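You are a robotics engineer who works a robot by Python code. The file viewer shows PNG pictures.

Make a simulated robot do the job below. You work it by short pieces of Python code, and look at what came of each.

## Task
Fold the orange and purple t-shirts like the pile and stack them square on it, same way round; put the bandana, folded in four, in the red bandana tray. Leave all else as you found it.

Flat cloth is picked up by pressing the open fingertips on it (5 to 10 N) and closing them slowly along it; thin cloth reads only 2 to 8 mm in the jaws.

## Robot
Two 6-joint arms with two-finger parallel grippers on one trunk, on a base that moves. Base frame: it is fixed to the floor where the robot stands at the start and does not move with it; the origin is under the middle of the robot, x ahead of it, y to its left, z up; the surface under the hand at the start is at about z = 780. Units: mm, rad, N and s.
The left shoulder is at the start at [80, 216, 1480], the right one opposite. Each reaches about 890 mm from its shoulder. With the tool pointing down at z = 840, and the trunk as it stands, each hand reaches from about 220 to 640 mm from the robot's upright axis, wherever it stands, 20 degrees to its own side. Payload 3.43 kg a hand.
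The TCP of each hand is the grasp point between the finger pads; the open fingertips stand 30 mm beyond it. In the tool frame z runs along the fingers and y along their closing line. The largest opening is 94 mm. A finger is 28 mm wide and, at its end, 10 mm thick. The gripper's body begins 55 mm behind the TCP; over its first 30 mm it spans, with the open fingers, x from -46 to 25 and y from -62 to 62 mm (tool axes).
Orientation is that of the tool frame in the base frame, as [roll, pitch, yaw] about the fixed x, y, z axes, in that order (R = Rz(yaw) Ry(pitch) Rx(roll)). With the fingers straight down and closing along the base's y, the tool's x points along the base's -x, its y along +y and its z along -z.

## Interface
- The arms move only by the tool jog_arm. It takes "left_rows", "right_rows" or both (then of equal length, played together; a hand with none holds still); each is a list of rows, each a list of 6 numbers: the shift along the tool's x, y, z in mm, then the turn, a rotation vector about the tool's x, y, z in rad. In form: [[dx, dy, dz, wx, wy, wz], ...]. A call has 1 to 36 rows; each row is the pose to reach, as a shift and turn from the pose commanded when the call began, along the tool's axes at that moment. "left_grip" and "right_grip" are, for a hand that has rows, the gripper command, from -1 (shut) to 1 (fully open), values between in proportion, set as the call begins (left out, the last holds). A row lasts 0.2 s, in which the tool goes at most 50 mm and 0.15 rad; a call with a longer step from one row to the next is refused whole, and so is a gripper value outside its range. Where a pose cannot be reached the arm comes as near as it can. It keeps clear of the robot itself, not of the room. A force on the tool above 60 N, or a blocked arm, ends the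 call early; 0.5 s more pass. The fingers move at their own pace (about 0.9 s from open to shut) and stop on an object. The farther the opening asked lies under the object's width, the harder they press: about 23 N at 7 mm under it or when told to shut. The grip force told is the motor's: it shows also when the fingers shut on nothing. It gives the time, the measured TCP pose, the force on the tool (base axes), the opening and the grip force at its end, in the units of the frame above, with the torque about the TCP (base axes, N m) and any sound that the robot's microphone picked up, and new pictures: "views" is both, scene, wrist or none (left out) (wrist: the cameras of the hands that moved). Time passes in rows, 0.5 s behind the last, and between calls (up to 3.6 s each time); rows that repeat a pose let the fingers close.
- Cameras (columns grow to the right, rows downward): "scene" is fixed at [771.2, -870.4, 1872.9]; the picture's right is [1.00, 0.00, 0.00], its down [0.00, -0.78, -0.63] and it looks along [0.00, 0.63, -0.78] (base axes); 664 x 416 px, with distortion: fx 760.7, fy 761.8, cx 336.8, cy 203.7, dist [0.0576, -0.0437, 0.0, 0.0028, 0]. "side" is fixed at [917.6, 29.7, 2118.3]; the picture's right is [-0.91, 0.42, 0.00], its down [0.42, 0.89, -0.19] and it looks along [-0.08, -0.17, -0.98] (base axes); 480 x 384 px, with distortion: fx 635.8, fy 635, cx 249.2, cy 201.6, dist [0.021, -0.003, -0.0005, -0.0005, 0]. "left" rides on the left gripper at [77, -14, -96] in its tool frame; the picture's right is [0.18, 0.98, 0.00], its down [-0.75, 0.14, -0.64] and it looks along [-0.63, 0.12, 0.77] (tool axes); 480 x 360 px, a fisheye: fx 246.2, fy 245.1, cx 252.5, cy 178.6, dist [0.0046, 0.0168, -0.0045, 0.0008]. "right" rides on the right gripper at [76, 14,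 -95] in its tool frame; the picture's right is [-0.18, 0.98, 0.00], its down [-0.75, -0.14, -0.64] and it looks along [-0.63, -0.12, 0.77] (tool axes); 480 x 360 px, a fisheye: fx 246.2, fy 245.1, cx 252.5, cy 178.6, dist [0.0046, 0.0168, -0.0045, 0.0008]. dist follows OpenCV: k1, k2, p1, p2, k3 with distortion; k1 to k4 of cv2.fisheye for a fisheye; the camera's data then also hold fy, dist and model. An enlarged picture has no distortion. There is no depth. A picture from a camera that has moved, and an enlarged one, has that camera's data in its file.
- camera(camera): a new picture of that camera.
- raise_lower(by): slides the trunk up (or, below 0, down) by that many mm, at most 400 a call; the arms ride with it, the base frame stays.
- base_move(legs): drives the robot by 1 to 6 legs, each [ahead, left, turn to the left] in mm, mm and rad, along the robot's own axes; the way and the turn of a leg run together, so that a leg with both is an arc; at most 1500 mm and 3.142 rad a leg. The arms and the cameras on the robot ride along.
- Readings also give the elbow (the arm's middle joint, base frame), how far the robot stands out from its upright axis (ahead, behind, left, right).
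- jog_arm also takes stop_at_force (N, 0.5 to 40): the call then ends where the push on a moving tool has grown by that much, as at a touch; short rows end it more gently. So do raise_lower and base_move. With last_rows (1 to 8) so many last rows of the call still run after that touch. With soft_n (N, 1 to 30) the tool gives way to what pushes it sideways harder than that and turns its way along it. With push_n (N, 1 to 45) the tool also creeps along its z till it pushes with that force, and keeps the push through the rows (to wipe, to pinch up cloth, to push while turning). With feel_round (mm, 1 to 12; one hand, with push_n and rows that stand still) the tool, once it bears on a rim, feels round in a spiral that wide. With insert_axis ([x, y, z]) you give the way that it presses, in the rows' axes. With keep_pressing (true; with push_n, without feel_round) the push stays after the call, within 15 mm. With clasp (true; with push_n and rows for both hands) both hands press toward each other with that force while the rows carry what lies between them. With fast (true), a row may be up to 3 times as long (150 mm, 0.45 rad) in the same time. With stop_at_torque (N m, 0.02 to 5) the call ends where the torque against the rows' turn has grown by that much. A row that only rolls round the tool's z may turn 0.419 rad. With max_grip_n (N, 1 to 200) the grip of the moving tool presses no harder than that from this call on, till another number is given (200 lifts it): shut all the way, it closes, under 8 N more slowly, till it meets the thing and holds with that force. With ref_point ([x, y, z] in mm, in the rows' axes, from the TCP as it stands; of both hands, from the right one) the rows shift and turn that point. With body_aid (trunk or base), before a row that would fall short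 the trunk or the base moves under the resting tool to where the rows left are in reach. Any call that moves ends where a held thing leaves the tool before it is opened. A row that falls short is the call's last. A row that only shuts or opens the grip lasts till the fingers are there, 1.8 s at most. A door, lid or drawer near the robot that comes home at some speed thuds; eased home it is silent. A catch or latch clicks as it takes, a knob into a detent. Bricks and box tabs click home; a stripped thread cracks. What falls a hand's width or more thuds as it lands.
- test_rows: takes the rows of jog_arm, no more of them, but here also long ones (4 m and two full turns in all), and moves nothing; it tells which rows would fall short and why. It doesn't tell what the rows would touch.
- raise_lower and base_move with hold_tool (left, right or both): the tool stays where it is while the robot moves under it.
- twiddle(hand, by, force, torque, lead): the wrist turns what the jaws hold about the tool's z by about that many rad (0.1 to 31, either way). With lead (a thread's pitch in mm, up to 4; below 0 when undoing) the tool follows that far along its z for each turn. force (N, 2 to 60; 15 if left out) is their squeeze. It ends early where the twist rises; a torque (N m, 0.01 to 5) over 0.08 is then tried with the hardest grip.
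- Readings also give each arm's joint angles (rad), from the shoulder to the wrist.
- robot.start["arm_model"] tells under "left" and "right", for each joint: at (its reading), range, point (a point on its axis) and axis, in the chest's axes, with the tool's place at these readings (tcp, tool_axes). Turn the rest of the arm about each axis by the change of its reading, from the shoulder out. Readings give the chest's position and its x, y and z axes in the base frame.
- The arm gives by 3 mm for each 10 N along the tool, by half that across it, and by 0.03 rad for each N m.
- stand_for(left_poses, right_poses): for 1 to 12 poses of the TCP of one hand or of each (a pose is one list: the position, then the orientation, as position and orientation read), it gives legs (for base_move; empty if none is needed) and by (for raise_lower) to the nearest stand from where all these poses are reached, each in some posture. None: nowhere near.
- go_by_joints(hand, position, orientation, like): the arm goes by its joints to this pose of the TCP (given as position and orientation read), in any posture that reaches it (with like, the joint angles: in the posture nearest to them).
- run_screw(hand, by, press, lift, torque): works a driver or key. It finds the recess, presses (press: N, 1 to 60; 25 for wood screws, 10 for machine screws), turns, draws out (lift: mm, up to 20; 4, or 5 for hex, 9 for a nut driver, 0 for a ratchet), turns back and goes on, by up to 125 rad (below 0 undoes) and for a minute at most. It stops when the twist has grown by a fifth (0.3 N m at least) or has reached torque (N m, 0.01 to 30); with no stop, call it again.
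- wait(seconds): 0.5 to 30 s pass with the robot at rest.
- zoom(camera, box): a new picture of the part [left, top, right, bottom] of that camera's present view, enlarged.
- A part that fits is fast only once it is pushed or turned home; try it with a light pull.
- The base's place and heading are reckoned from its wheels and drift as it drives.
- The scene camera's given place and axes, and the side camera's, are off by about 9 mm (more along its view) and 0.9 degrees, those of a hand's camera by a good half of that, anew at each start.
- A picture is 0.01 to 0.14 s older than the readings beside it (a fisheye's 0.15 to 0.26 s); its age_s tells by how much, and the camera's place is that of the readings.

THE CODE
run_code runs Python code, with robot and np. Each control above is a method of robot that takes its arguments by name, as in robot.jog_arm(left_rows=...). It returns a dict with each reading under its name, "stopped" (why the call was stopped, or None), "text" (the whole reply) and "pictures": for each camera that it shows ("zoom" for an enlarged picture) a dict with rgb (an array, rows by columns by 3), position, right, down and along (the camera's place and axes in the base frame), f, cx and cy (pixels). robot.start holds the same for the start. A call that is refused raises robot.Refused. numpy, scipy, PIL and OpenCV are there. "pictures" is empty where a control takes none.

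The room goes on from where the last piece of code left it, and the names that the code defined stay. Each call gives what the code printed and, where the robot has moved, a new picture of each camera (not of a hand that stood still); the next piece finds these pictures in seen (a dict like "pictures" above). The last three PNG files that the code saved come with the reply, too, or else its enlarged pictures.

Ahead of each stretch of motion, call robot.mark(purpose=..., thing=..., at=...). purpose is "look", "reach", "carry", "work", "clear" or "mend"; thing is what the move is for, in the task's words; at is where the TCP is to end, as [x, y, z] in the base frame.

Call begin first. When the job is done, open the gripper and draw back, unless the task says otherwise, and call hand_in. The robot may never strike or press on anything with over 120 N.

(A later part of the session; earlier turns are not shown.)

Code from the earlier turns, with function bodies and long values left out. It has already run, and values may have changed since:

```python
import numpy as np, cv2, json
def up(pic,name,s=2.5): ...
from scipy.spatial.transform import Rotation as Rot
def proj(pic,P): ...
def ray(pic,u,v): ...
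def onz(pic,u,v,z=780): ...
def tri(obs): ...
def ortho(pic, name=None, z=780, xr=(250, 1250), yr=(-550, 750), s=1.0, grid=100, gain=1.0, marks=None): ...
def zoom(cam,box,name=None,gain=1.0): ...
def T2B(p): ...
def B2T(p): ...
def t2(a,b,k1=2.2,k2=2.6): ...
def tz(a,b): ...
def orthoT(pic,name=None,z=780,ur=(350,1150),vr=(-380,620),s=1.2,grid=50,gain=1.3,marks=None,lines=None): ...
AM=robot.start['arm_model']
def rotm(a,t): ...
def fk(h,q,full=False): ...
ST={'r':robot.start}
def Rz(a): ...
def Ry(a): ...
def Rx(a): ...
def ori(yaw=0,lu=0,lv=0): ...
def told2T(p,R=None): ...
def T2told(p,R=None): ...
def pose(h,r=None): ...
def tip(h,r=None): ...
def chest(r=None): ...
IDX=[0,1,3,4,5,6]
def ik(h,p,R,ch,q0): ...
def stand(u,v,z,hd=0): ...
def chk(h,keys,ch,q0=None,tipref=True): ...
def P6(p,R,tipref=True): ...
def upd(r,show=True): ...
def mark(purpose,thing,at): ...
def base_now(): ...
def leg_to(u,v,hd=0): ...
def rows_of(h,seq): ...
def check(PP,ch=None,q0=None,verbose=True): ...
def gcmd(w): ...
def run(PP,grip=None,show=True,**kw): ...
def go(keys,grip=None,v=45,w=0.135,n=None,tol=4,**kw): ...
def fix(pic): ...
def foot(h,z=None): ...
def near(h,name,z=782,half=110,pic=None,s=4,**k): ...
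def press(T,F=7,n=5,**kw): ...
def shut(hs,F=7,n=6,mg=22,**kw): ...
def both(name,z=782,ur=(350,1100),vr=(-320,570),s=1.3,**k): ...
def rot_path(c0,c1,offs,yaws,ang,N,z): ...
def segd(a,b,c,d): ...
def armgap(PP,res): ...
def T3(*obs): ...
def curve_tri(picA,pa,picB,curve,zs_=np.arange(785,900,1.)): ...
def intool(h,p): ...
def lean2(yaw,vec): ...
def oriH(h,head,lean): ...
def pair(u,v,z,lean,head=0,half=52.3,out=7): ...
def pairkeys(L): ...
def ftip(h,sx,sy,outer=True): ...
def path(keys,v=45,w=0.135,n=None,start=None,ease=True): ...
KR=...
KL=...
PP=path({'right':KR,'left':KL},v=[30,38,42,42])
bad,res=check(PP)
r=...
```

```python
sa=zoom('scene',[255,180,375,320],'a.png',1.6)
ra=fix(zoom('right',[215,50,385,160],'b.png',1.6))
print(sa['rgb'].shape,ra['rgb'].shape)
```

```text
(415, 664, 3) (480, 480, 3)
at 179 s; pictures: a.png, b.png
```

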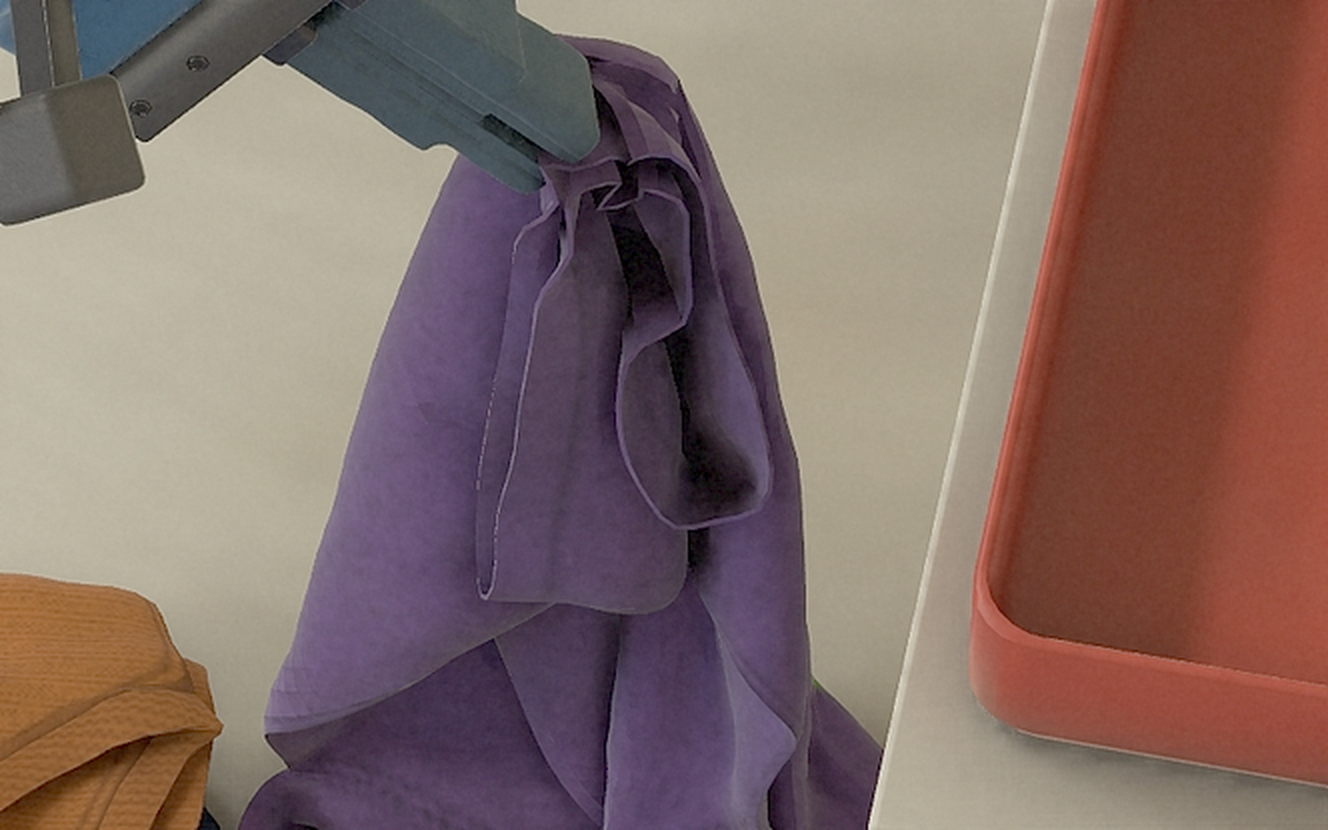

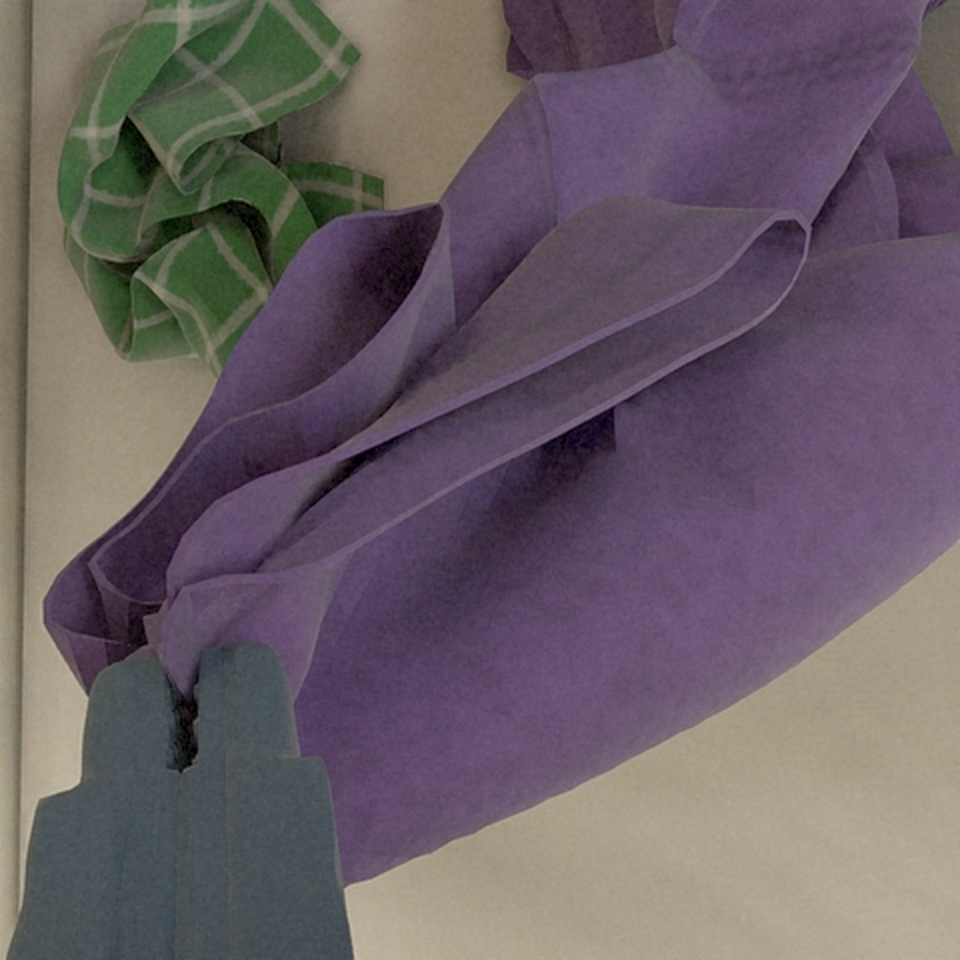

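```python
print('c1',T3((sa,486,598),(ra,792,213)))
print('c1 side',T3((sa,660,610),(ra,615,198)))
print('c2a',T3((sa,685,528),(ra,442,205)))
print('c2b',T3((sa,762,500),(ra,335,218)))
print('grip',T3((sa,545,155),(ra,188,697)), tip('right'))
print(T3((sa,520,232),(ra,300,570)), T3((sa,540,295),(ra,335,452)), T3((sa,686,325),(ra,230,422)))
```

```text
c1 (array([ 734., -127.,  942.]), array([4.6, 4.6]))
c1 side (array([ 772., -113.,  924.]), array([2.3, 2.3]))
c2a (array([ 781., -119.,  974.]), array([3.6, 3.6]))
c2b (array([ 798., -113.,  980.]), array([3., 3.]))
grip (array([ 744.,  -96., 1079.]), array([2.8, 2.8])) [ 745.10493717  -86.67498012 1076.98066158]
(array([ 741., -108., 1064.]), array([2.3, 2.3])) (array([ 747., -116., 1052.]), array([2.1, 2.1])) (array([ 778., -101., 1030.]), array([3.4, 3.4]))
at 179 s; pictures: none, as the robot has not moved
```

```python
print(np.array(AM['right']['range']).round(2).tolist()); print(np.array(AM['left']['range']).round(2).tolist())
Rr=pose('right')[1]; t0=tip('right')
def leanmore(R,d):
    z=R[:,2]; ax=np.cross([0,0,-1],z); ax/=np.linalg.norm(ax); return Rot.from_rotvec(np.radians(d)*ax).as_matrix()@R
def oriV(head,lean,up=True):
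    "jaws side by side, fingers along heading; camera up or down"
    return Rz(head)@ori(180 if up else 0,-lean,0)
ch=chest()
for tp in ([740,120,1250],[760,60,1250],[780,150,1250]):
  for psi in(-15,-35):
    for dl in(5,15,25):
        R=Rz(psi)@leanmore(Rr,dl)
        q,e,pts=ik('right',np.array(tp)-30*R[:,2],R,ch,ST['r']['right_joint angles'])
        print(tp,psi,dl,'R err %.1f'%e,q[IDX].round(2),pts[3].round(),pts[5].round())
    c=np.array(tp)+Rz(psi)@(np.array([756,-118,952])-t0)
    for lean in(75,90):
        R=oriV(20+psi,lean)
        for q7 in(-2.8,2.8):
            q0=np.array(ST['r']['left_joint angles']); q0[6]=q7; q0[4]=0
            q,e,pts=ik('left',c-30*R[:,2],R,ch,q0)
            if e<1: print('    L',c.round(),lean,'err %.1f'%e,q[IDX].round(2),pts[3].round(),pts[5].round())
```

```text
[[-1.87, 1.87], [-1.15, 2.16], [0.0, 0.0], [0.03, 2.57], [-2.86, 2.86], [-2.01, 2.01], [-3.0, 3.0]]
[[-1.87, 1.87], [-1.15, 2.16], [0.0, 0.0], [0.03, 2.57], [-2.86, 2.86], [-2.01, 2.01], [-3.0, 3.0]]
[740, 120, 1250] -15 5 R err 0.0 [-0.68  0.55  2.17 -0.52 -1.99 -1.39] [ 444.   19. 1139.] [ 572.  122. 1414.]
[740, 120, 1250] -15 15 R err 0.0 [-0.73  0.44  2.23 -0.6  -1.79 -1.36] [ 412.    4. 1117.] [ 546.  122. 1382.]
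[740, 120, 1250] -15 25 R err 0.0 [-0.76  0.32  2.26 -0.69 -1.57 -1.3 ] [ 381.  -16. 1097.] [ 526.  122. 1346.]
    L [ 742.   87. 1125.] 75 err 0.0 [-0.79  0.03  2.04 -0.96 -1.13 -2.3 ] [ 306.  277. 1068.] [ 516.   67. 1186.]
    L [ 742.   87. 1125.] 90 err 0.0 [-0.8  -0.03  1.9  -1.33 -0.93 -1.95] [ 290.  293. 1066.] [ 508.   66. 1125.]
[740, 120, 1250] -35 5 R err 6.4 [-0.77  0.61  2.01 -0.82 -2.01 -1.15] [ 442.   45. 1152.] [ 580.  179. 1408.]
[740, 120, 1250] -35 15 R err 0.0 [-0.82  0.53  2.03 -0.93 -1.88 -1.12] [ 419.   39. 1136.] [ 558.  188. 1382.]
[740, 120, 1250] -35 25 R err 0.0 [-0.87  0.45  2.04 -1.05 -1.71 -1.06] [ 395.   25. 1118.] [ 539.  195. 1346.]
    L [ 731.   88. 1125.] 75 err 0.0 [-0.6  -0.12  2.19 -0.45 -0.83 -2.74] [ 268.  314. 1065.] [ 512.  147. 1186.]
    L [ 731.   88. 1125.] 90 err 0.0 [-0.61 -0.19  2.06 -0.89 -0.46 -2.31] [ 247.  329. 1066.] [ 504.  149. 1125.]
[760, 60, 1250] -15 5 R err 0.0 [-0.52  0.52  2.23 -0.41 -2.   -1.47] [ 458.  -15. 1134.] [ 592.   62. 1414.]
[760, 60, 1250] -15 15 R err 0.0 [-0.56  0.4   2.3  -0.47 -1.78 -1.45] [ 422.  -27. 1111.] [ 566.   62. 1382.]
[760, 60, 1250] -15 25 R err 0.0 [-0.59  0.28  2.33 -0.54 -1.54 -1.39] [ 385.  -45. 1091.] [ 546.   62. 1346.]
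    L [ 762.   27. 1125.] 75 err 0.0 [-0.86  0.18  1.85 -1.02 -1.16 -2.23] [ 339.  235. 1079.] [ 536.    7. 1186.]
    L [ 762.   27. 1125.] 90 err 0.0 [-0.87  0.13  1.72 -1.38 -0.99 -1.9 ] [ 325.  248. 1074.] [ 528.    6. 1125.]
[760, 60, 1250] -35 5 R err 4.1 [-0.63  0.57  2.09 -0.73 -2.01 -1.24] [ 456.   14. 1145.] [ 601.  119. 1410.]
[760, 60, 1250] -35 15 R err 0.0 [-0.68  0.49  2.13 -0.84 -1.85 -1.21] [ 429.    7. 1126.] [ 578.  128. 1382.]
[760, 60, 1250] -35 25 R err 0.0 [-0.73  0.39  2.14 -0.94 -1.66 -1.15] [ 400.   -6. 1108.] [ 559.  135. 1346.]
    L [ 751.   28. 1125.] 75 err 0.0 [-0.71  0.02  2.04 -0.58 -0.87 -2.62] [ 307.  281. 1068.] [ 532.   87. 1186.]
    L [ 751.   28. 1125.] 90 err 0.0 [-0.72 -0.04  1.92 -1.03 -0.55 -2.18] [ 289.  297. 1066.] [ 524.   89. 1125.]
[780, 150, 1250] -15 5 R err 0.0 [-0.68  0.63  1.99 -0.5  -1.9  -1.34] [ 462.   32. 1158.] [ 612.  152. 1414.]
[780, 150, 1250] -15 15 R err 0.0 [-0.72  0.52  2.05 -0.59 -1.71 -1.31] [ 433.   20. 1134.] [ 586.  152. 1382.]
[780, 150, 1250] -15 25 R err 0.0 [-0.75  0.42  2.08 -0.68 -1.51 -1.26] [ 405.    3. 1113.] [ 566.  152. 1346.]
    L [ 782.  117. 1125.] 75 err 0.0 [-0.65  0.06  2.   -0.85 -1.03 -2.38] [ 319.  276. 1069.] [ 556.   97. 1186.]
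    L [ 782.  117. 1125.] 90 err 0.0 [-0.66 -0.01  1.88 -1.26 -0.8  -2.  ] [ 300.  289. 1067.] [ 548.   96. 1125.]
[780, 150, 1250] -35 5 R err 0.0 [-0.76  0.71  1.8  -0.77 -1.96 -1.08] [ 465.   61. 1178.] [ 622.  209. 1414.]
[780, 150, 1250] -35 15 R err 0.0 [-0.81  0.63  1.84 -0.9  -1.81 -1.05] [ 440.   55. 1157.] [ 598.  218. 1382.]
[780, 150, 1250] -35 25 R err 0.0 [-0.84  0.54  1.85 -1.02 -1.65 -0.99] [ 418.   44. 1138.] [ 579.  225. 1346.]
    L [ 771.  118. 1125.] 75 err 0.0 [-0.45 -0.06  2.14 -0.26 -0.79 -2.91] [ 285.  305. 1065.] [ 552.  177. 1186.]
    L [ 771.  118. 1125.] 90 err 0.0 [-0.45 -0.14  2.01 -0.57 -0.36 -2.6 ] [ 262.  316. 1065.] [ 544.  179. 1125.]
at 179 s; pictures: none, as the robot has not moved
```

```python
mark('work','purple t-shirt',[780,120,1262])
r=upd(robot.raise_lower(by=70))
Rr0=Rr.copy()
KR=[([752,-45,1215],Rz(-10)@leanmore(Rr0,5)),([780,120,1262],Rz(-35)@leanmore(Rr0,13))]
KL=[([615,260,1120],Rot.from_matrix(np.stack([pose('left')[1],oriV(-32,82)])).mean().as_matrix()),([650,165,1150],oriV(-32,82))]
PP=path({'right':KR,'left':KL},v=28); bad,res=check(PP); print(bad,armgap(PP,res))
if bad<3 and armgap(PP,res).min()>125 and ST['r']['right_gripper_width']>1.5:
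    r=run(PP,grip={'left':36}); print(r['text'][:300])
    r=upd(robot.wait(seconds=1.0))
```

```text
t=180.8 stop=None
 left tip [ 603.4  289.  1095.6] z-axis [ 0.77 -0.28 -0.57] y-axis [0.62 0.53 0.58] F [ 1.3 -4.   0.8] w 40.0 gf 0.0
 right tip [ 744.2  -87.1 1146.7] z-axis [ 0.63  0.16 -0.76] y-axis [-0.7  -0.29 -0.65] F [1.2 0.2 0.1] w 2.9 gf 23.7
right rows 20 max err 0.0 at 15 elbow zmin 1141 qmin [-0.75  0.08  1.88 -0.82 -1.75 -1.87] qmax [ 0.01  0.49  2.33  0.17 -1.62 -1.  ]
left rows 20 max err 39.3 at 19 elbow zmin 1166 qmin [-0.42 -0.65  2.24 -0.14 -1.05 -3.  ] qmax [ 0.27 -0.52  2.42  0.85 -0.26 -1.55]
min wrist dist 288, tcp dist 190
39.29696616674878 [436. 438. 439. 437. 431. 425. 417. 407. 397. 387. 374. 357. 337. 315.
 291. 267. 241. 216. 191. 177.]
at 181 s; pictures: scene, right, left, side
```

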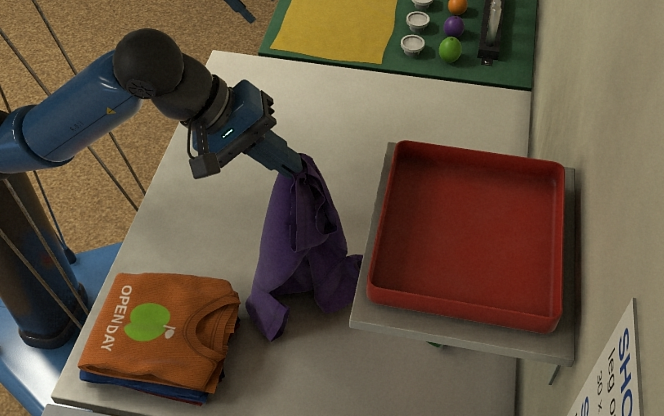

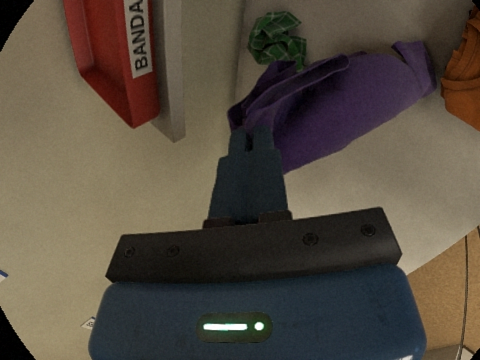

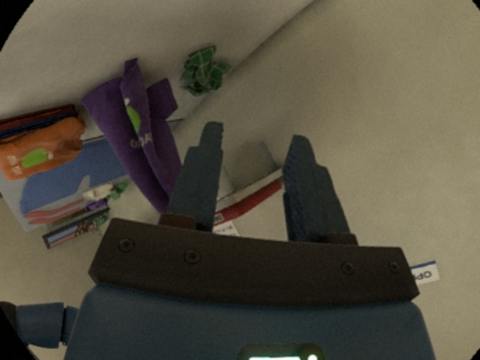

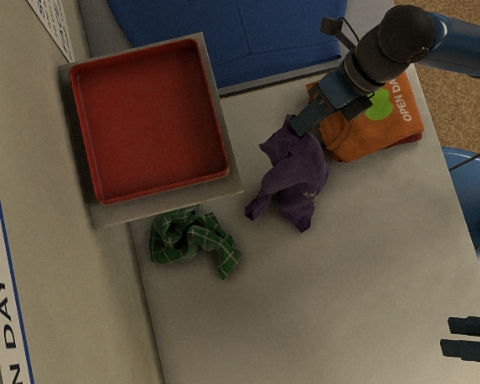

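```python
sa=zoom('scene',[240,145,380,345],'a.png',1.6)
ra=fix(zoom('right',[215,10,445,180],'b.png',1.6))
la=fix(zoom('left',[70,50,230,220],'c.png',1.6))
```

```text
at 182 s; pictures: a.png, b.png, c.png
```

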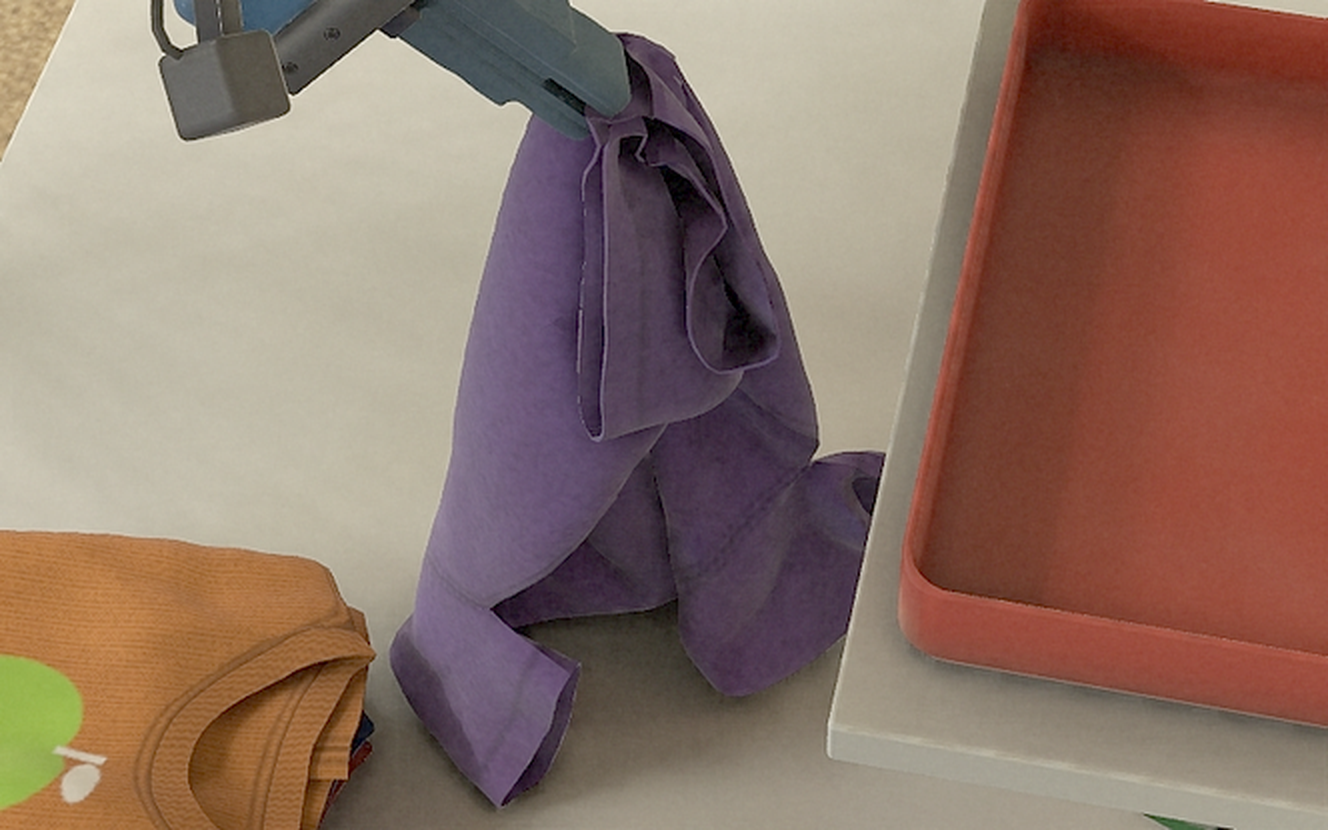

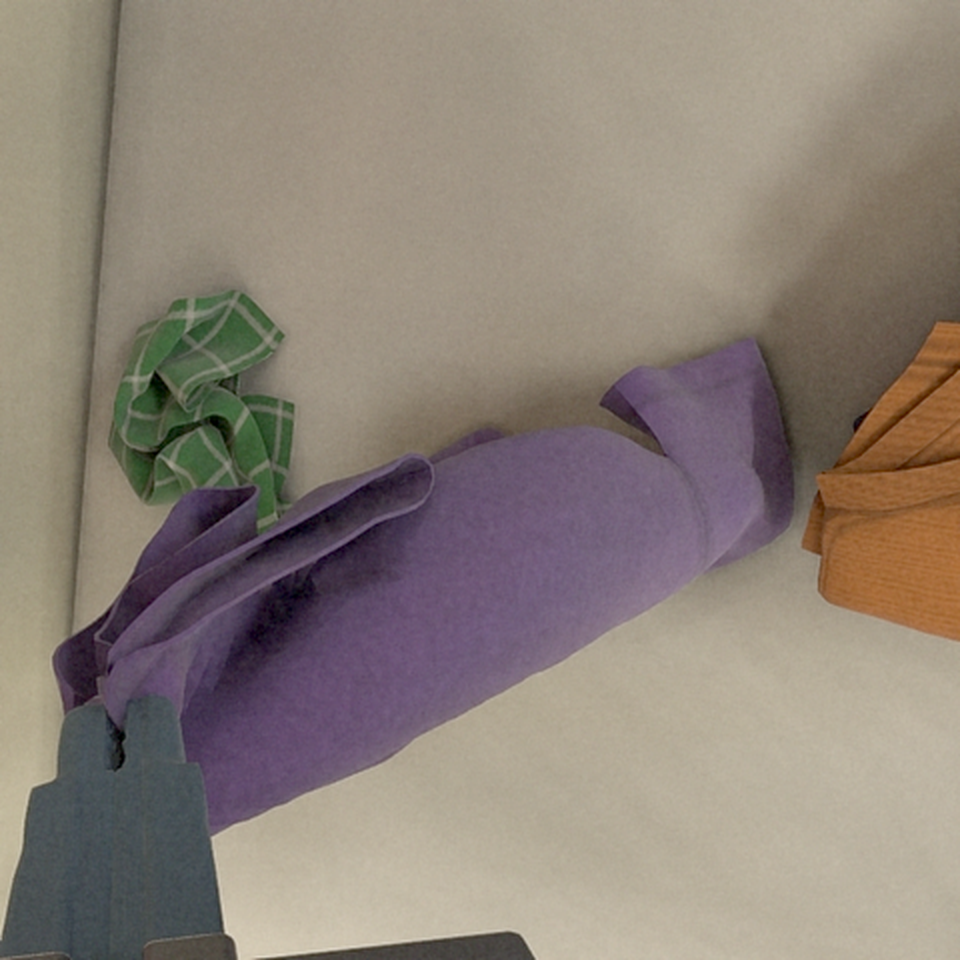

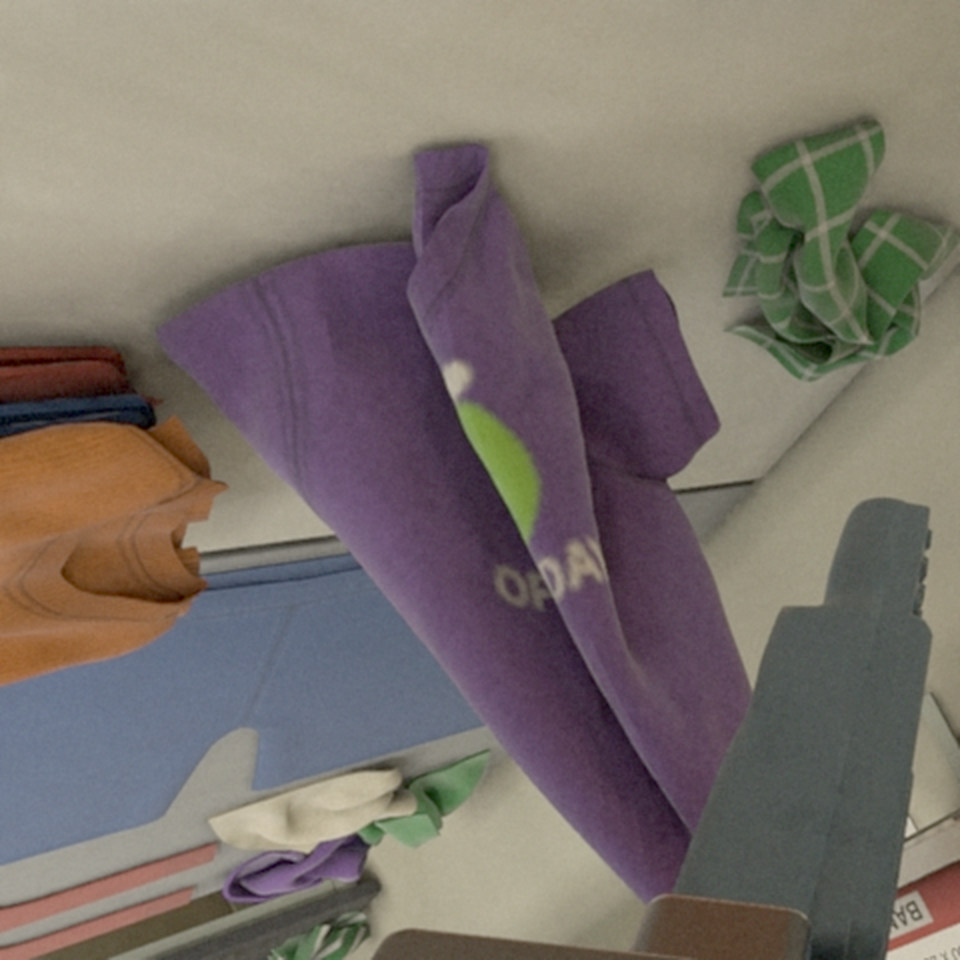

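```python
print('c1',T3((sa,598,438),(ra,420,456)))
print('hem in',T3((sa,606,290),(ra,250,540)), curve_tri(sa,(605,330),ra,[(110,660),(150,610),(250,540),(330,492),(400,460)],np.arange(950,1150,1.)))
print('hem out',curve_tri(sa,(580,330),ra,[(150,648),(210,615),(300,565),(375,522),(420,505)],np.arange(950,1150,1.)))
print('bottom',curve_tri(sa,(700,415),ra,[(400,460),(340,480),(300,500),(280,520)],np.arange(950,1150,1.)))
print('c2',T3((sa,720,372),(ra,255,487)),T3((sa,775,355),(ra,195,490)))
print('armpit',T3((sa,495,607),(ra,668,457)),'sleeve',T3((sa,502,805),(ra,752,340)))
t0=tip('right')
for psi,hd in[(-15,5),(-25,-5),(-25,5),(-35,-5),(-35,-15)]:
  for tp in([780,120,1262],[780,170,1262]):
    c=np.array(tp)+Rz(psi)@(np.array([756,-118,1020])-t0)
    for back in(0,110):
      for lean in(90,):
        R=oriV(hd,lean); q0=np.array(ST['r']['left_joint angles']); q0[6]=-2.5; q0[4]=-0.5
        q,e,pts=ik('left',c-(30+back)*R[:,2],R,chest(),q0)
        print(psi,hd,tp,back,'err %.1f'%e,q[IDX].round(2),pts[3].round(),pts[5].round())
```

```text
c1 (array([ 748., -119., 1010.]), array([4., 4.]))
hem in (array([ 753., -116., 1091.]), array([5.3, 5.3])) (array([ 750., -119., 1065.]), np.float64(0.3))
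hem out (array([ 739., -112., 1054.]), np.float64(0.5))
bottom (array([775., -97., 996.]), np.float64(0.3))
c2 (array([ 786., -103., 1035.]), array([3.7, 3.7])) (array([ 803.,  -97., 1042.]), array([3.7, 3.7]))
armpit (array([ 698., -105.,  866.]), array([2.5, 2.5])) sleeve (array([ 701., -133.,  767.]), array([2.9, 2.9]))
-15 5 [780, 120, 1262] 0 err 0.0 [-0.72  0.04  1.64 -1.47 -0.82 -1.72] [ 310.  278. 1138.] [ 549.   67. 1135.]
-15 5 [780, 120, 1262] 110 err 0.0 [-0.99 -0.14  1.83 -1.51 -1.08 -1.7 ] [ 264.  324. 1135.] [ 440.   57. 1135.]
-15 5 [780, 170, 1262] 0 err 0.0 [-0.61 -0.05  1.74 -1.43 -0.71 -1.75] [ 288.  300. 1135.] [ 549.  117. 1135.]
-15 5 [780, 170, 1262] 110 err 0.0 [-0.88 -0.25  1.93 -1.5  -0.98 -1.7 ] [ 237.  354. 1139.] [ 440.  107. 1135.]
-25 -5 [780, 120, 1262] 0 err 0.0 [-0.64 -0.05  1.73 -1.39 -0.57 -1.79] [ 288.  299. 1135.] [ 543.  107. 1135.]
-25 -5 [780, 120, 1262] 110 err 0.0 [-0.88 -0.29  1.96 -1.47 -0.79 -1.71] [ 229.  363. 1141.] [ 434.  117. 1135.]
-25 -5 [780, 170, 1262] 0 err 0.0 [-0.52 -0.12  1.81 -1.32 -0.44 -1.85] [ 265.  315. 1135.] [ 543.  157. 1135.]
-25 -5 [780, 170, 1262] 110 err 0.0 [-0.73 -0.39  2.03 -1.48 -0.64 -1.69] [ 196.  380. 1150.] [ 434.  167. 1135.]
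-25 5 [780, 120, 1262] 0 err 0.0 [-0.73  0.02  1.65 -1.47 -0.83 -1.72] [ 306.  281. 1138.] [ 543.   66. 1135.]
-25 5 [780, 120, 1262] 110 err 0.0 [-1.   -0.15  1.84 -1.51 -1.1  -1.7 ] [ 262.  327. 1135.] [ 434.   57. 1135.]
-25 5 [780, 170, 1262] 0 err 0.0 [-0.62 -0.06  1.75 -1.44 -0.72 -1.75] [ 284.  303. 1135.] [ 543.  116. 1135.]
-25 5 [780, 170, 1262] 110 err 0.0 [-0.9  -0.26  1.94 -1.5  -0.99 -1.69] [ 236.  358. 1140.] [ 434.  107. 1135.]
-35 -5 [780, 120, 1262] 0 err 0.0 [-0.65 -0.06  1.75 -1.39 -0.58 -1.79] [ 284.  302. 1135.] [ 538.  108. 1135.]
-35 -5 [780, 120, 1262] 110 err 0.0 [-0.89 -0.3   1.96 -1.48 -0.81 -1.7 ] [ 228.  367. 1142.] [ 428.  118. 1135.]
-35 -5 [780, 170, 1262] 0 err 0.0 [-0.52 -0.14  1.83 -1.33 -0.45 -1.84] [ 261.  318. 1135.] [ 538.  158. 1135.]
-35 -5 [780, 170, 1262] 110 err 0.0 [-0.74 -0.4   2.04 -1.48 -0.66 -1.68] [ 193.  384. 1151.] [ 428.  168. 1135.]
-35 -15 [780, 120, 1262] 0 err 0.0 [-0.54 -0.11  1.8  -1.18 -0.3  -1.98] [ 270.  312. 1135.] [ 545.  149. 1135.]
-35 -15 [780, 120, 1262] 110 err 0.0 [-0.68 -0.4   2.03 -1.42 -0.42 -1.74] [ 190.  378. 1151.] [ 439.  177. 1135.]
-35 -15 [780, 170, 1262] 0 err 0.0 [-0.39 -0.17  1.86 -0.85 -0.17 -2.3 ] [ 249.  321. 1136.] [ 545.  199. 1135.]
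-35 -15 [780, 170, 1262] 110 err 0.0 [-0.47 -0.47  2.08 -1.38 -0.21 -1.76] [ 154.  371. 1160.] [ 439.  227. 1135.]
at 182 s; pictures: none, as the robot has not moved
```

```python
def jkeys(h,goal,q0=None,qs=None,n=4,ch=None):
    "fingertip keys along a straight line in joint space to goal=(tip,R)"
    ch=ch or chest(); qa=np.array(qs if qs is not None else ST['r'][h+'_joint angles'],float)
    p,R=np.array(goal[0],float),goal[1]
    qb,e,_=ik(h,p-30*R[:,2],R,ch,q0 if q0 is not None else qa); assert e<2,('goal',e)
    K=[]
    for s in np.arange(1,n)/n:
        P,Rt=fk(h,qa+(qb-qa)*s); Rt=ch[1]@Rt; K.append((ch[1]@P+ch[0]+30*Rt[:,2],Rt))
    return K+[(p,R)]
psi=-36; tp=np.array([785,165,1262.])
c=tp+Rz(psi)@(np.array([750,-116,1022])-t0); print(c)
R=oriV(-8,90); q0=np.array(ST['r']['left_joint angles']); q0[6]=-1.8; q0[4]=-1.3
KL=jkeys('left',(c-100*R[:,2],R),q0,n=3); print([k[0].round() for k in KL])
KR=[([750,-55,1205],Rz(-6)@leanmore(Rr0,3)),([770,60,1252],Rz(-22)@leanmore(Rr0,9)),(tp,Rz(psi)@leanmore(Rr0,13))]
PP=path({'right':KR,'left':KL},v=28); bad,res=check(PP); print(bad,armgap(PP,res))
if bad<3 and armgap(PP,res).min()>125:
    mark('work','purple t-shirt',tp)
    r=run(PP,grip={'left':38}); print(r['text'][:200])
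    r=upd(robot.wait(seconds=1.0))
```

```text
[ 772.66554137  138.17776483 1137.25823775]
[array([ 632.,  319., 1053.]), array([ 673.,  283., 1086.]), array([ 674.,  152., 1137.])]
right rows 19 max err 0.0 at 9 elbow zmin 1141 qmin [-0.81  0.08  1.73 -0.86 -1.74 -1.87] qmax [ 0.01  0.58  2.32  0.17 -1.63 -0.91]
left rows 19 max err 0.0 at 0 elbow zmin 1151 qmin [-0.64 -0.55  2.05 -1.44 -1.07 -1.72] qmax [ 0.26 -0.4   2.41  0.52 -0.51 -1.5 ]
min wrist dist 306, tcp dist 186
9.423403113515637e-06 [437. 439. 439. 435. 422. 403. 380. 355. 328. 301. 277. 256. 238. 220.
 203. 187. 172. 158. 151.]
t=186.6 stop=None
 left tip [ 674.   152.7 1137.4] z-axis [ 0.99 -0.14 -0.  ] y-axis [-0.14 -0.99 -0.01] F [ 1.7 -5.  -0.4] w 36.7 gf 0.0
 right tip [ 786.1  166.1 1261.5] z-axis [ 0.75 -0.3  -0.59] y-axis [-0.59  0.12 -0.8 ] F [-0.6 -0.3  1.8] w 2.9 gf 23.2
time_s: 186.6
left_position: [650.6, 38.1, 1137.5]
left_orientation: [-2.101, -1.564, -1.358]
left_ft_force: [0.8, -5.2, -0.4]
left_wrist_torque: [0.08, -0.06, 0.68]
left_gripper_width: 36.7
left_fing
t=187.9 stop=None
 left tip [ 673.9  153.  1137.5] z-axis [ 0.99 -0.14 -0.  ] y-axis [-0.14 -0.99 -0.  ] F [ 1.7 -5.  -0.1] w 36.7 gf 0.0
 right tip [ 786.   165.8 1261.7] z-axis [ 0.75 -0.29 -0.59] y-axis [-0.59  0.12 -0.8 ] F [-0.9 -0.1  1.9] w 2.9 gf 23.5
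at 188 s; pictures: scene, right, left, side
```

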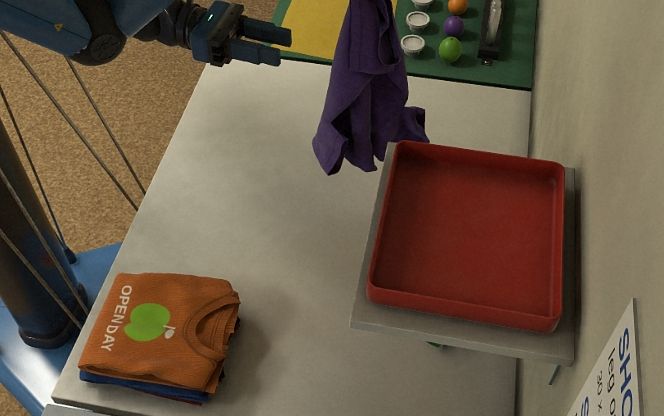

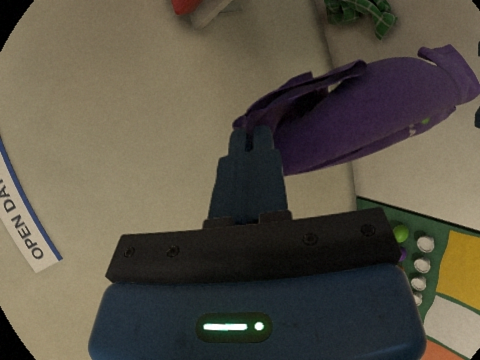

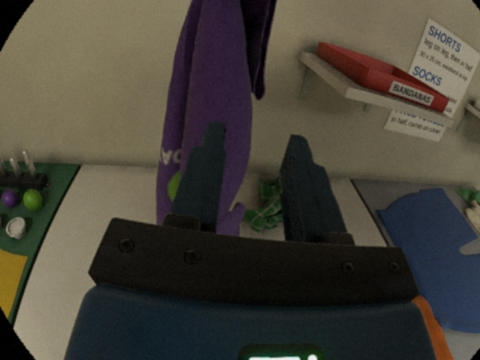

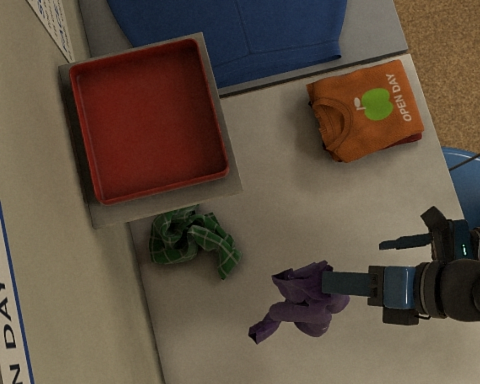

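```python
la=fix(zoom('left',[170,0,330,160],'a.png',1.8))
ra=fix(zoom('right',[225,10,405,150],'b.png',1.8))
sa=zoom('scene',[300,0,440,110],'c.png',1.8)
```

```text
at 190 s; pictures: a.png, b.png, c.png
```

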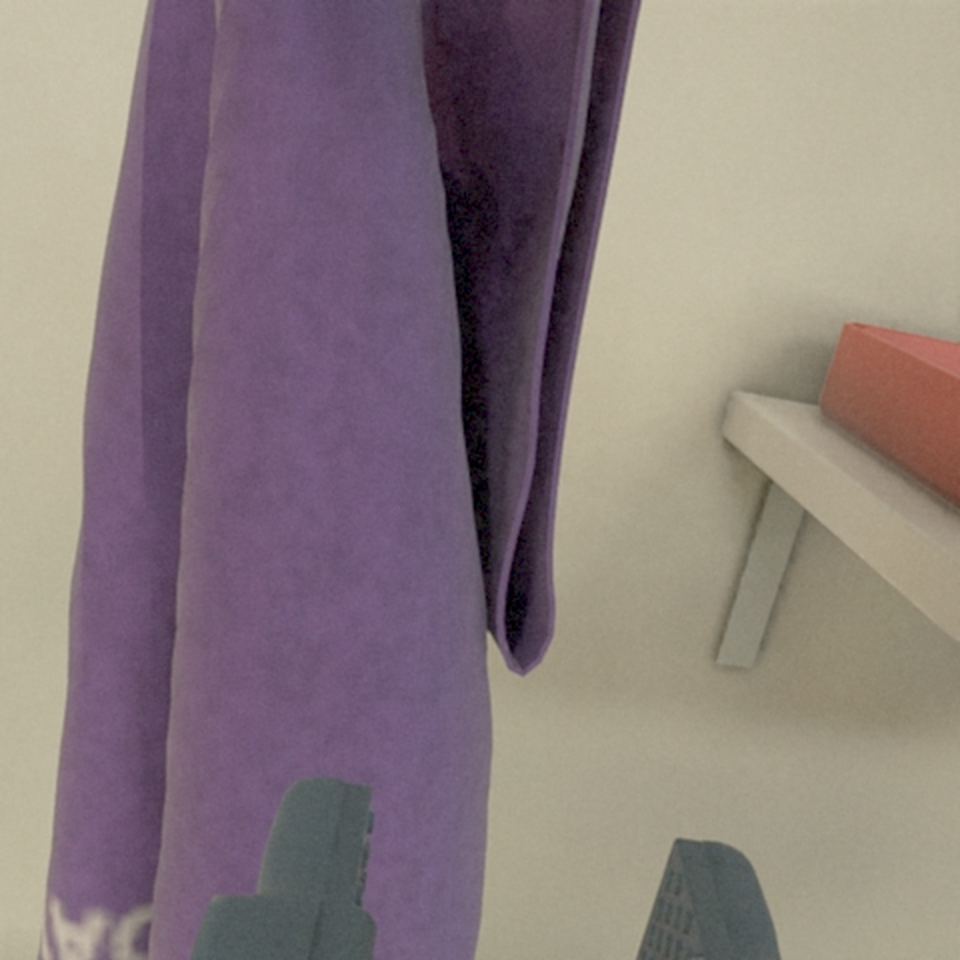

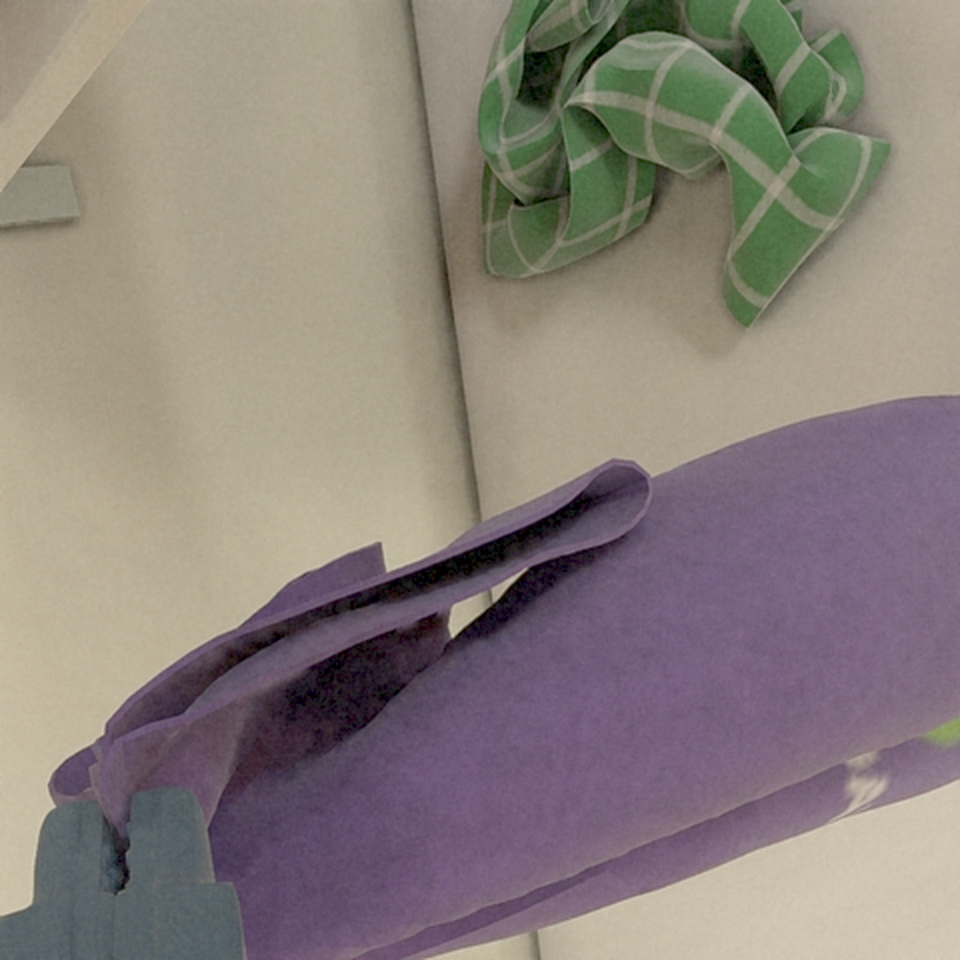

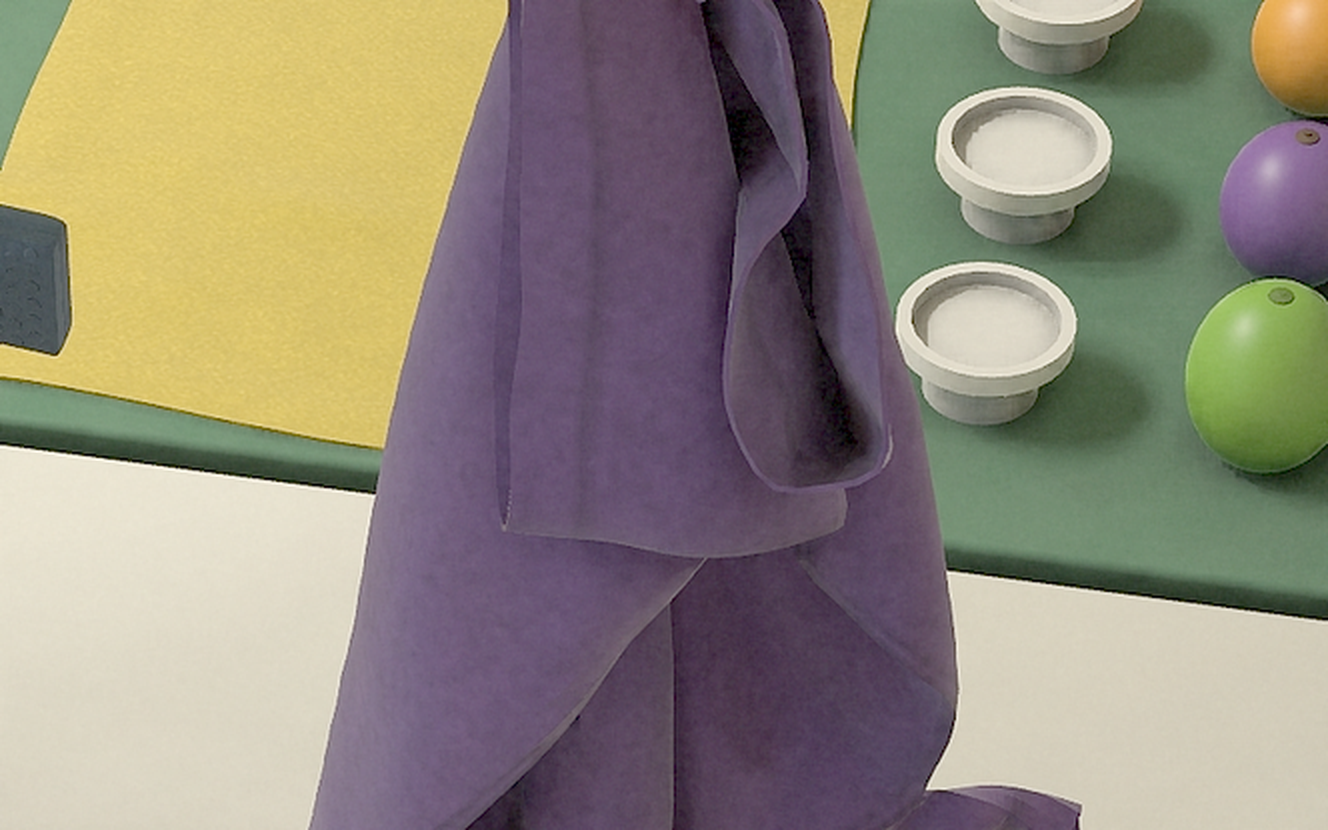

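```python
print('LS',T3((la,523,672),(sa,505,527)),'LR',T3((la,523,672),(ra,638,466)),'RS',T3((ra,638,466),(sa,505,527)))
for h,pic,pts in[('left',la,[(372,785),(678,838)])]:
    for sy in(-1,1): print(sy,(proj(pic,T2B(ftip(h,1,sy,False)))*2).round(), 'scene',(proj(sa,T2B(ftip(h,1,sy,False)))*2).round(),(proj(sa,T2B(ftip(h,-1,sy,False)))*2).round())
print('bottom',curve_tri(sa,(600,540),la,[(523,672),(505,655),(490,630),(470,600),(440,560)],np.arange(1050,1250,1.)))
# lobe silhouette ray at flap height
for px in[(490,640),(478,540),(465,420)]:
    o,d=ray(la,px[0]/2,px[1]/2); o=B2T(o); d=B2T(onz(la,px[0]/2,px[1]/2,900))-o; d/=np.linalg.norm(d)
    print(px,[(o+d*(U-o[0])/d[0]).round() for U in(750,770,790)])
print('lobe near edge',[B2T(onz(sa,x/2,y/2,z)).round() for x,y,z in[(415,320,1135),(400,390,1120)]])
```

```text
LS (array([ 778.,  130., 1124.]), array([0.7, 0.7])) LR (array([ 785.,  133., 1122.]), array([4.3, 4.3])) RS (array([ 781.,  135., 1125.]), array([4., 4.]))
-1 [365. 755.] scene [ 32. 227.] [ 39. 339.]
1 [660. 806.] scene [-34. 342.] [-26. 454.]
bottom (array([ 797.,  133., 1122.]), np.float64(1.5))
(490, 640) [array([ 750.,  144., 1140.]), array([ 770.,  140., 1132.]), array([ 790.,  136., 1125.])]
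(478, 540) [array([ 750.,  149., 1156.]), array([ 770.,  145., 1151.]), array([ 790.,  142., 1145.])]
(465, 420) [array([ 750.,  154., 1174.]), array([ 770.,  151., 1170.]), array([ 790.,  148., 1166.])]
lobe near edge [array([ 752.,  177., 1135.]), array([ 750.,  173., 1120.])]
at 190 s; pictures: none, as the robot has not moved
```

```python
KL=[([745,125,1140],oriV(0,90)),([793,126,1140],oriV(2,90))]
PP=path({'left':KL},v=[28,16]); PPc={'left':PP['left'],'right':[pose('right')]*len(PP['left'])}
bad,res=check(PPc); print(bad,armgap(PPc,res))
if bad<3 and armgap(PPc,res).min()>115:
    mark('reach','purple t-shirt',KL[-1][0])
    r=run(PP,grip={'left':30},max_grip_n=200)
    zoom('left',[170,20,350,200],'a.png',1.8); zoom('right',[225,10,445,170],'b.png',1.8); zoom('scene',[290,0,430,110],'c.png',1.8)
```

```text
left rows 7 max err 0.0 at 1 elbow zmin 1135 qmin [-0.68 -0.35  1.73 -1.42 -0.67 -1.79] qmax [-0.6  -0.03  2.02 -1.4  -0.56 -1.75]
right rows 7 max err 0.0 at 0 elbow zmin 1216 qmin [-0.81  0.58  1.73 -0.86 -1.74 -0.9 ] qmax [-0.81  0.58  1.73 -0.86 -1.74 -0.9 ]
min wrist dist 290, tcp dist 148
5.18374324721982e-06 [142. 129. 125. 129. 133. 136. 139.]
t=192.2 stop=None
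 left tip [ 792.   124.5 1140.6] z-axis [1.   0.03 0.  ] y-axis [ 0.03 -1.   -0.  ] F [ 0.9 -5.   1.7] w 29.9 gf 0.2
 right tip [ 786.2  165.6 1261.6] z-axis [ 0.75 -0.29 -0.59] y-axis [-0.59  0.12 -0.8 ] F [0.6 0.  0.2] w 2.9 gf 23.0
at 193 s; pictures: scene, left, side, a.png, b.png, c.png
```

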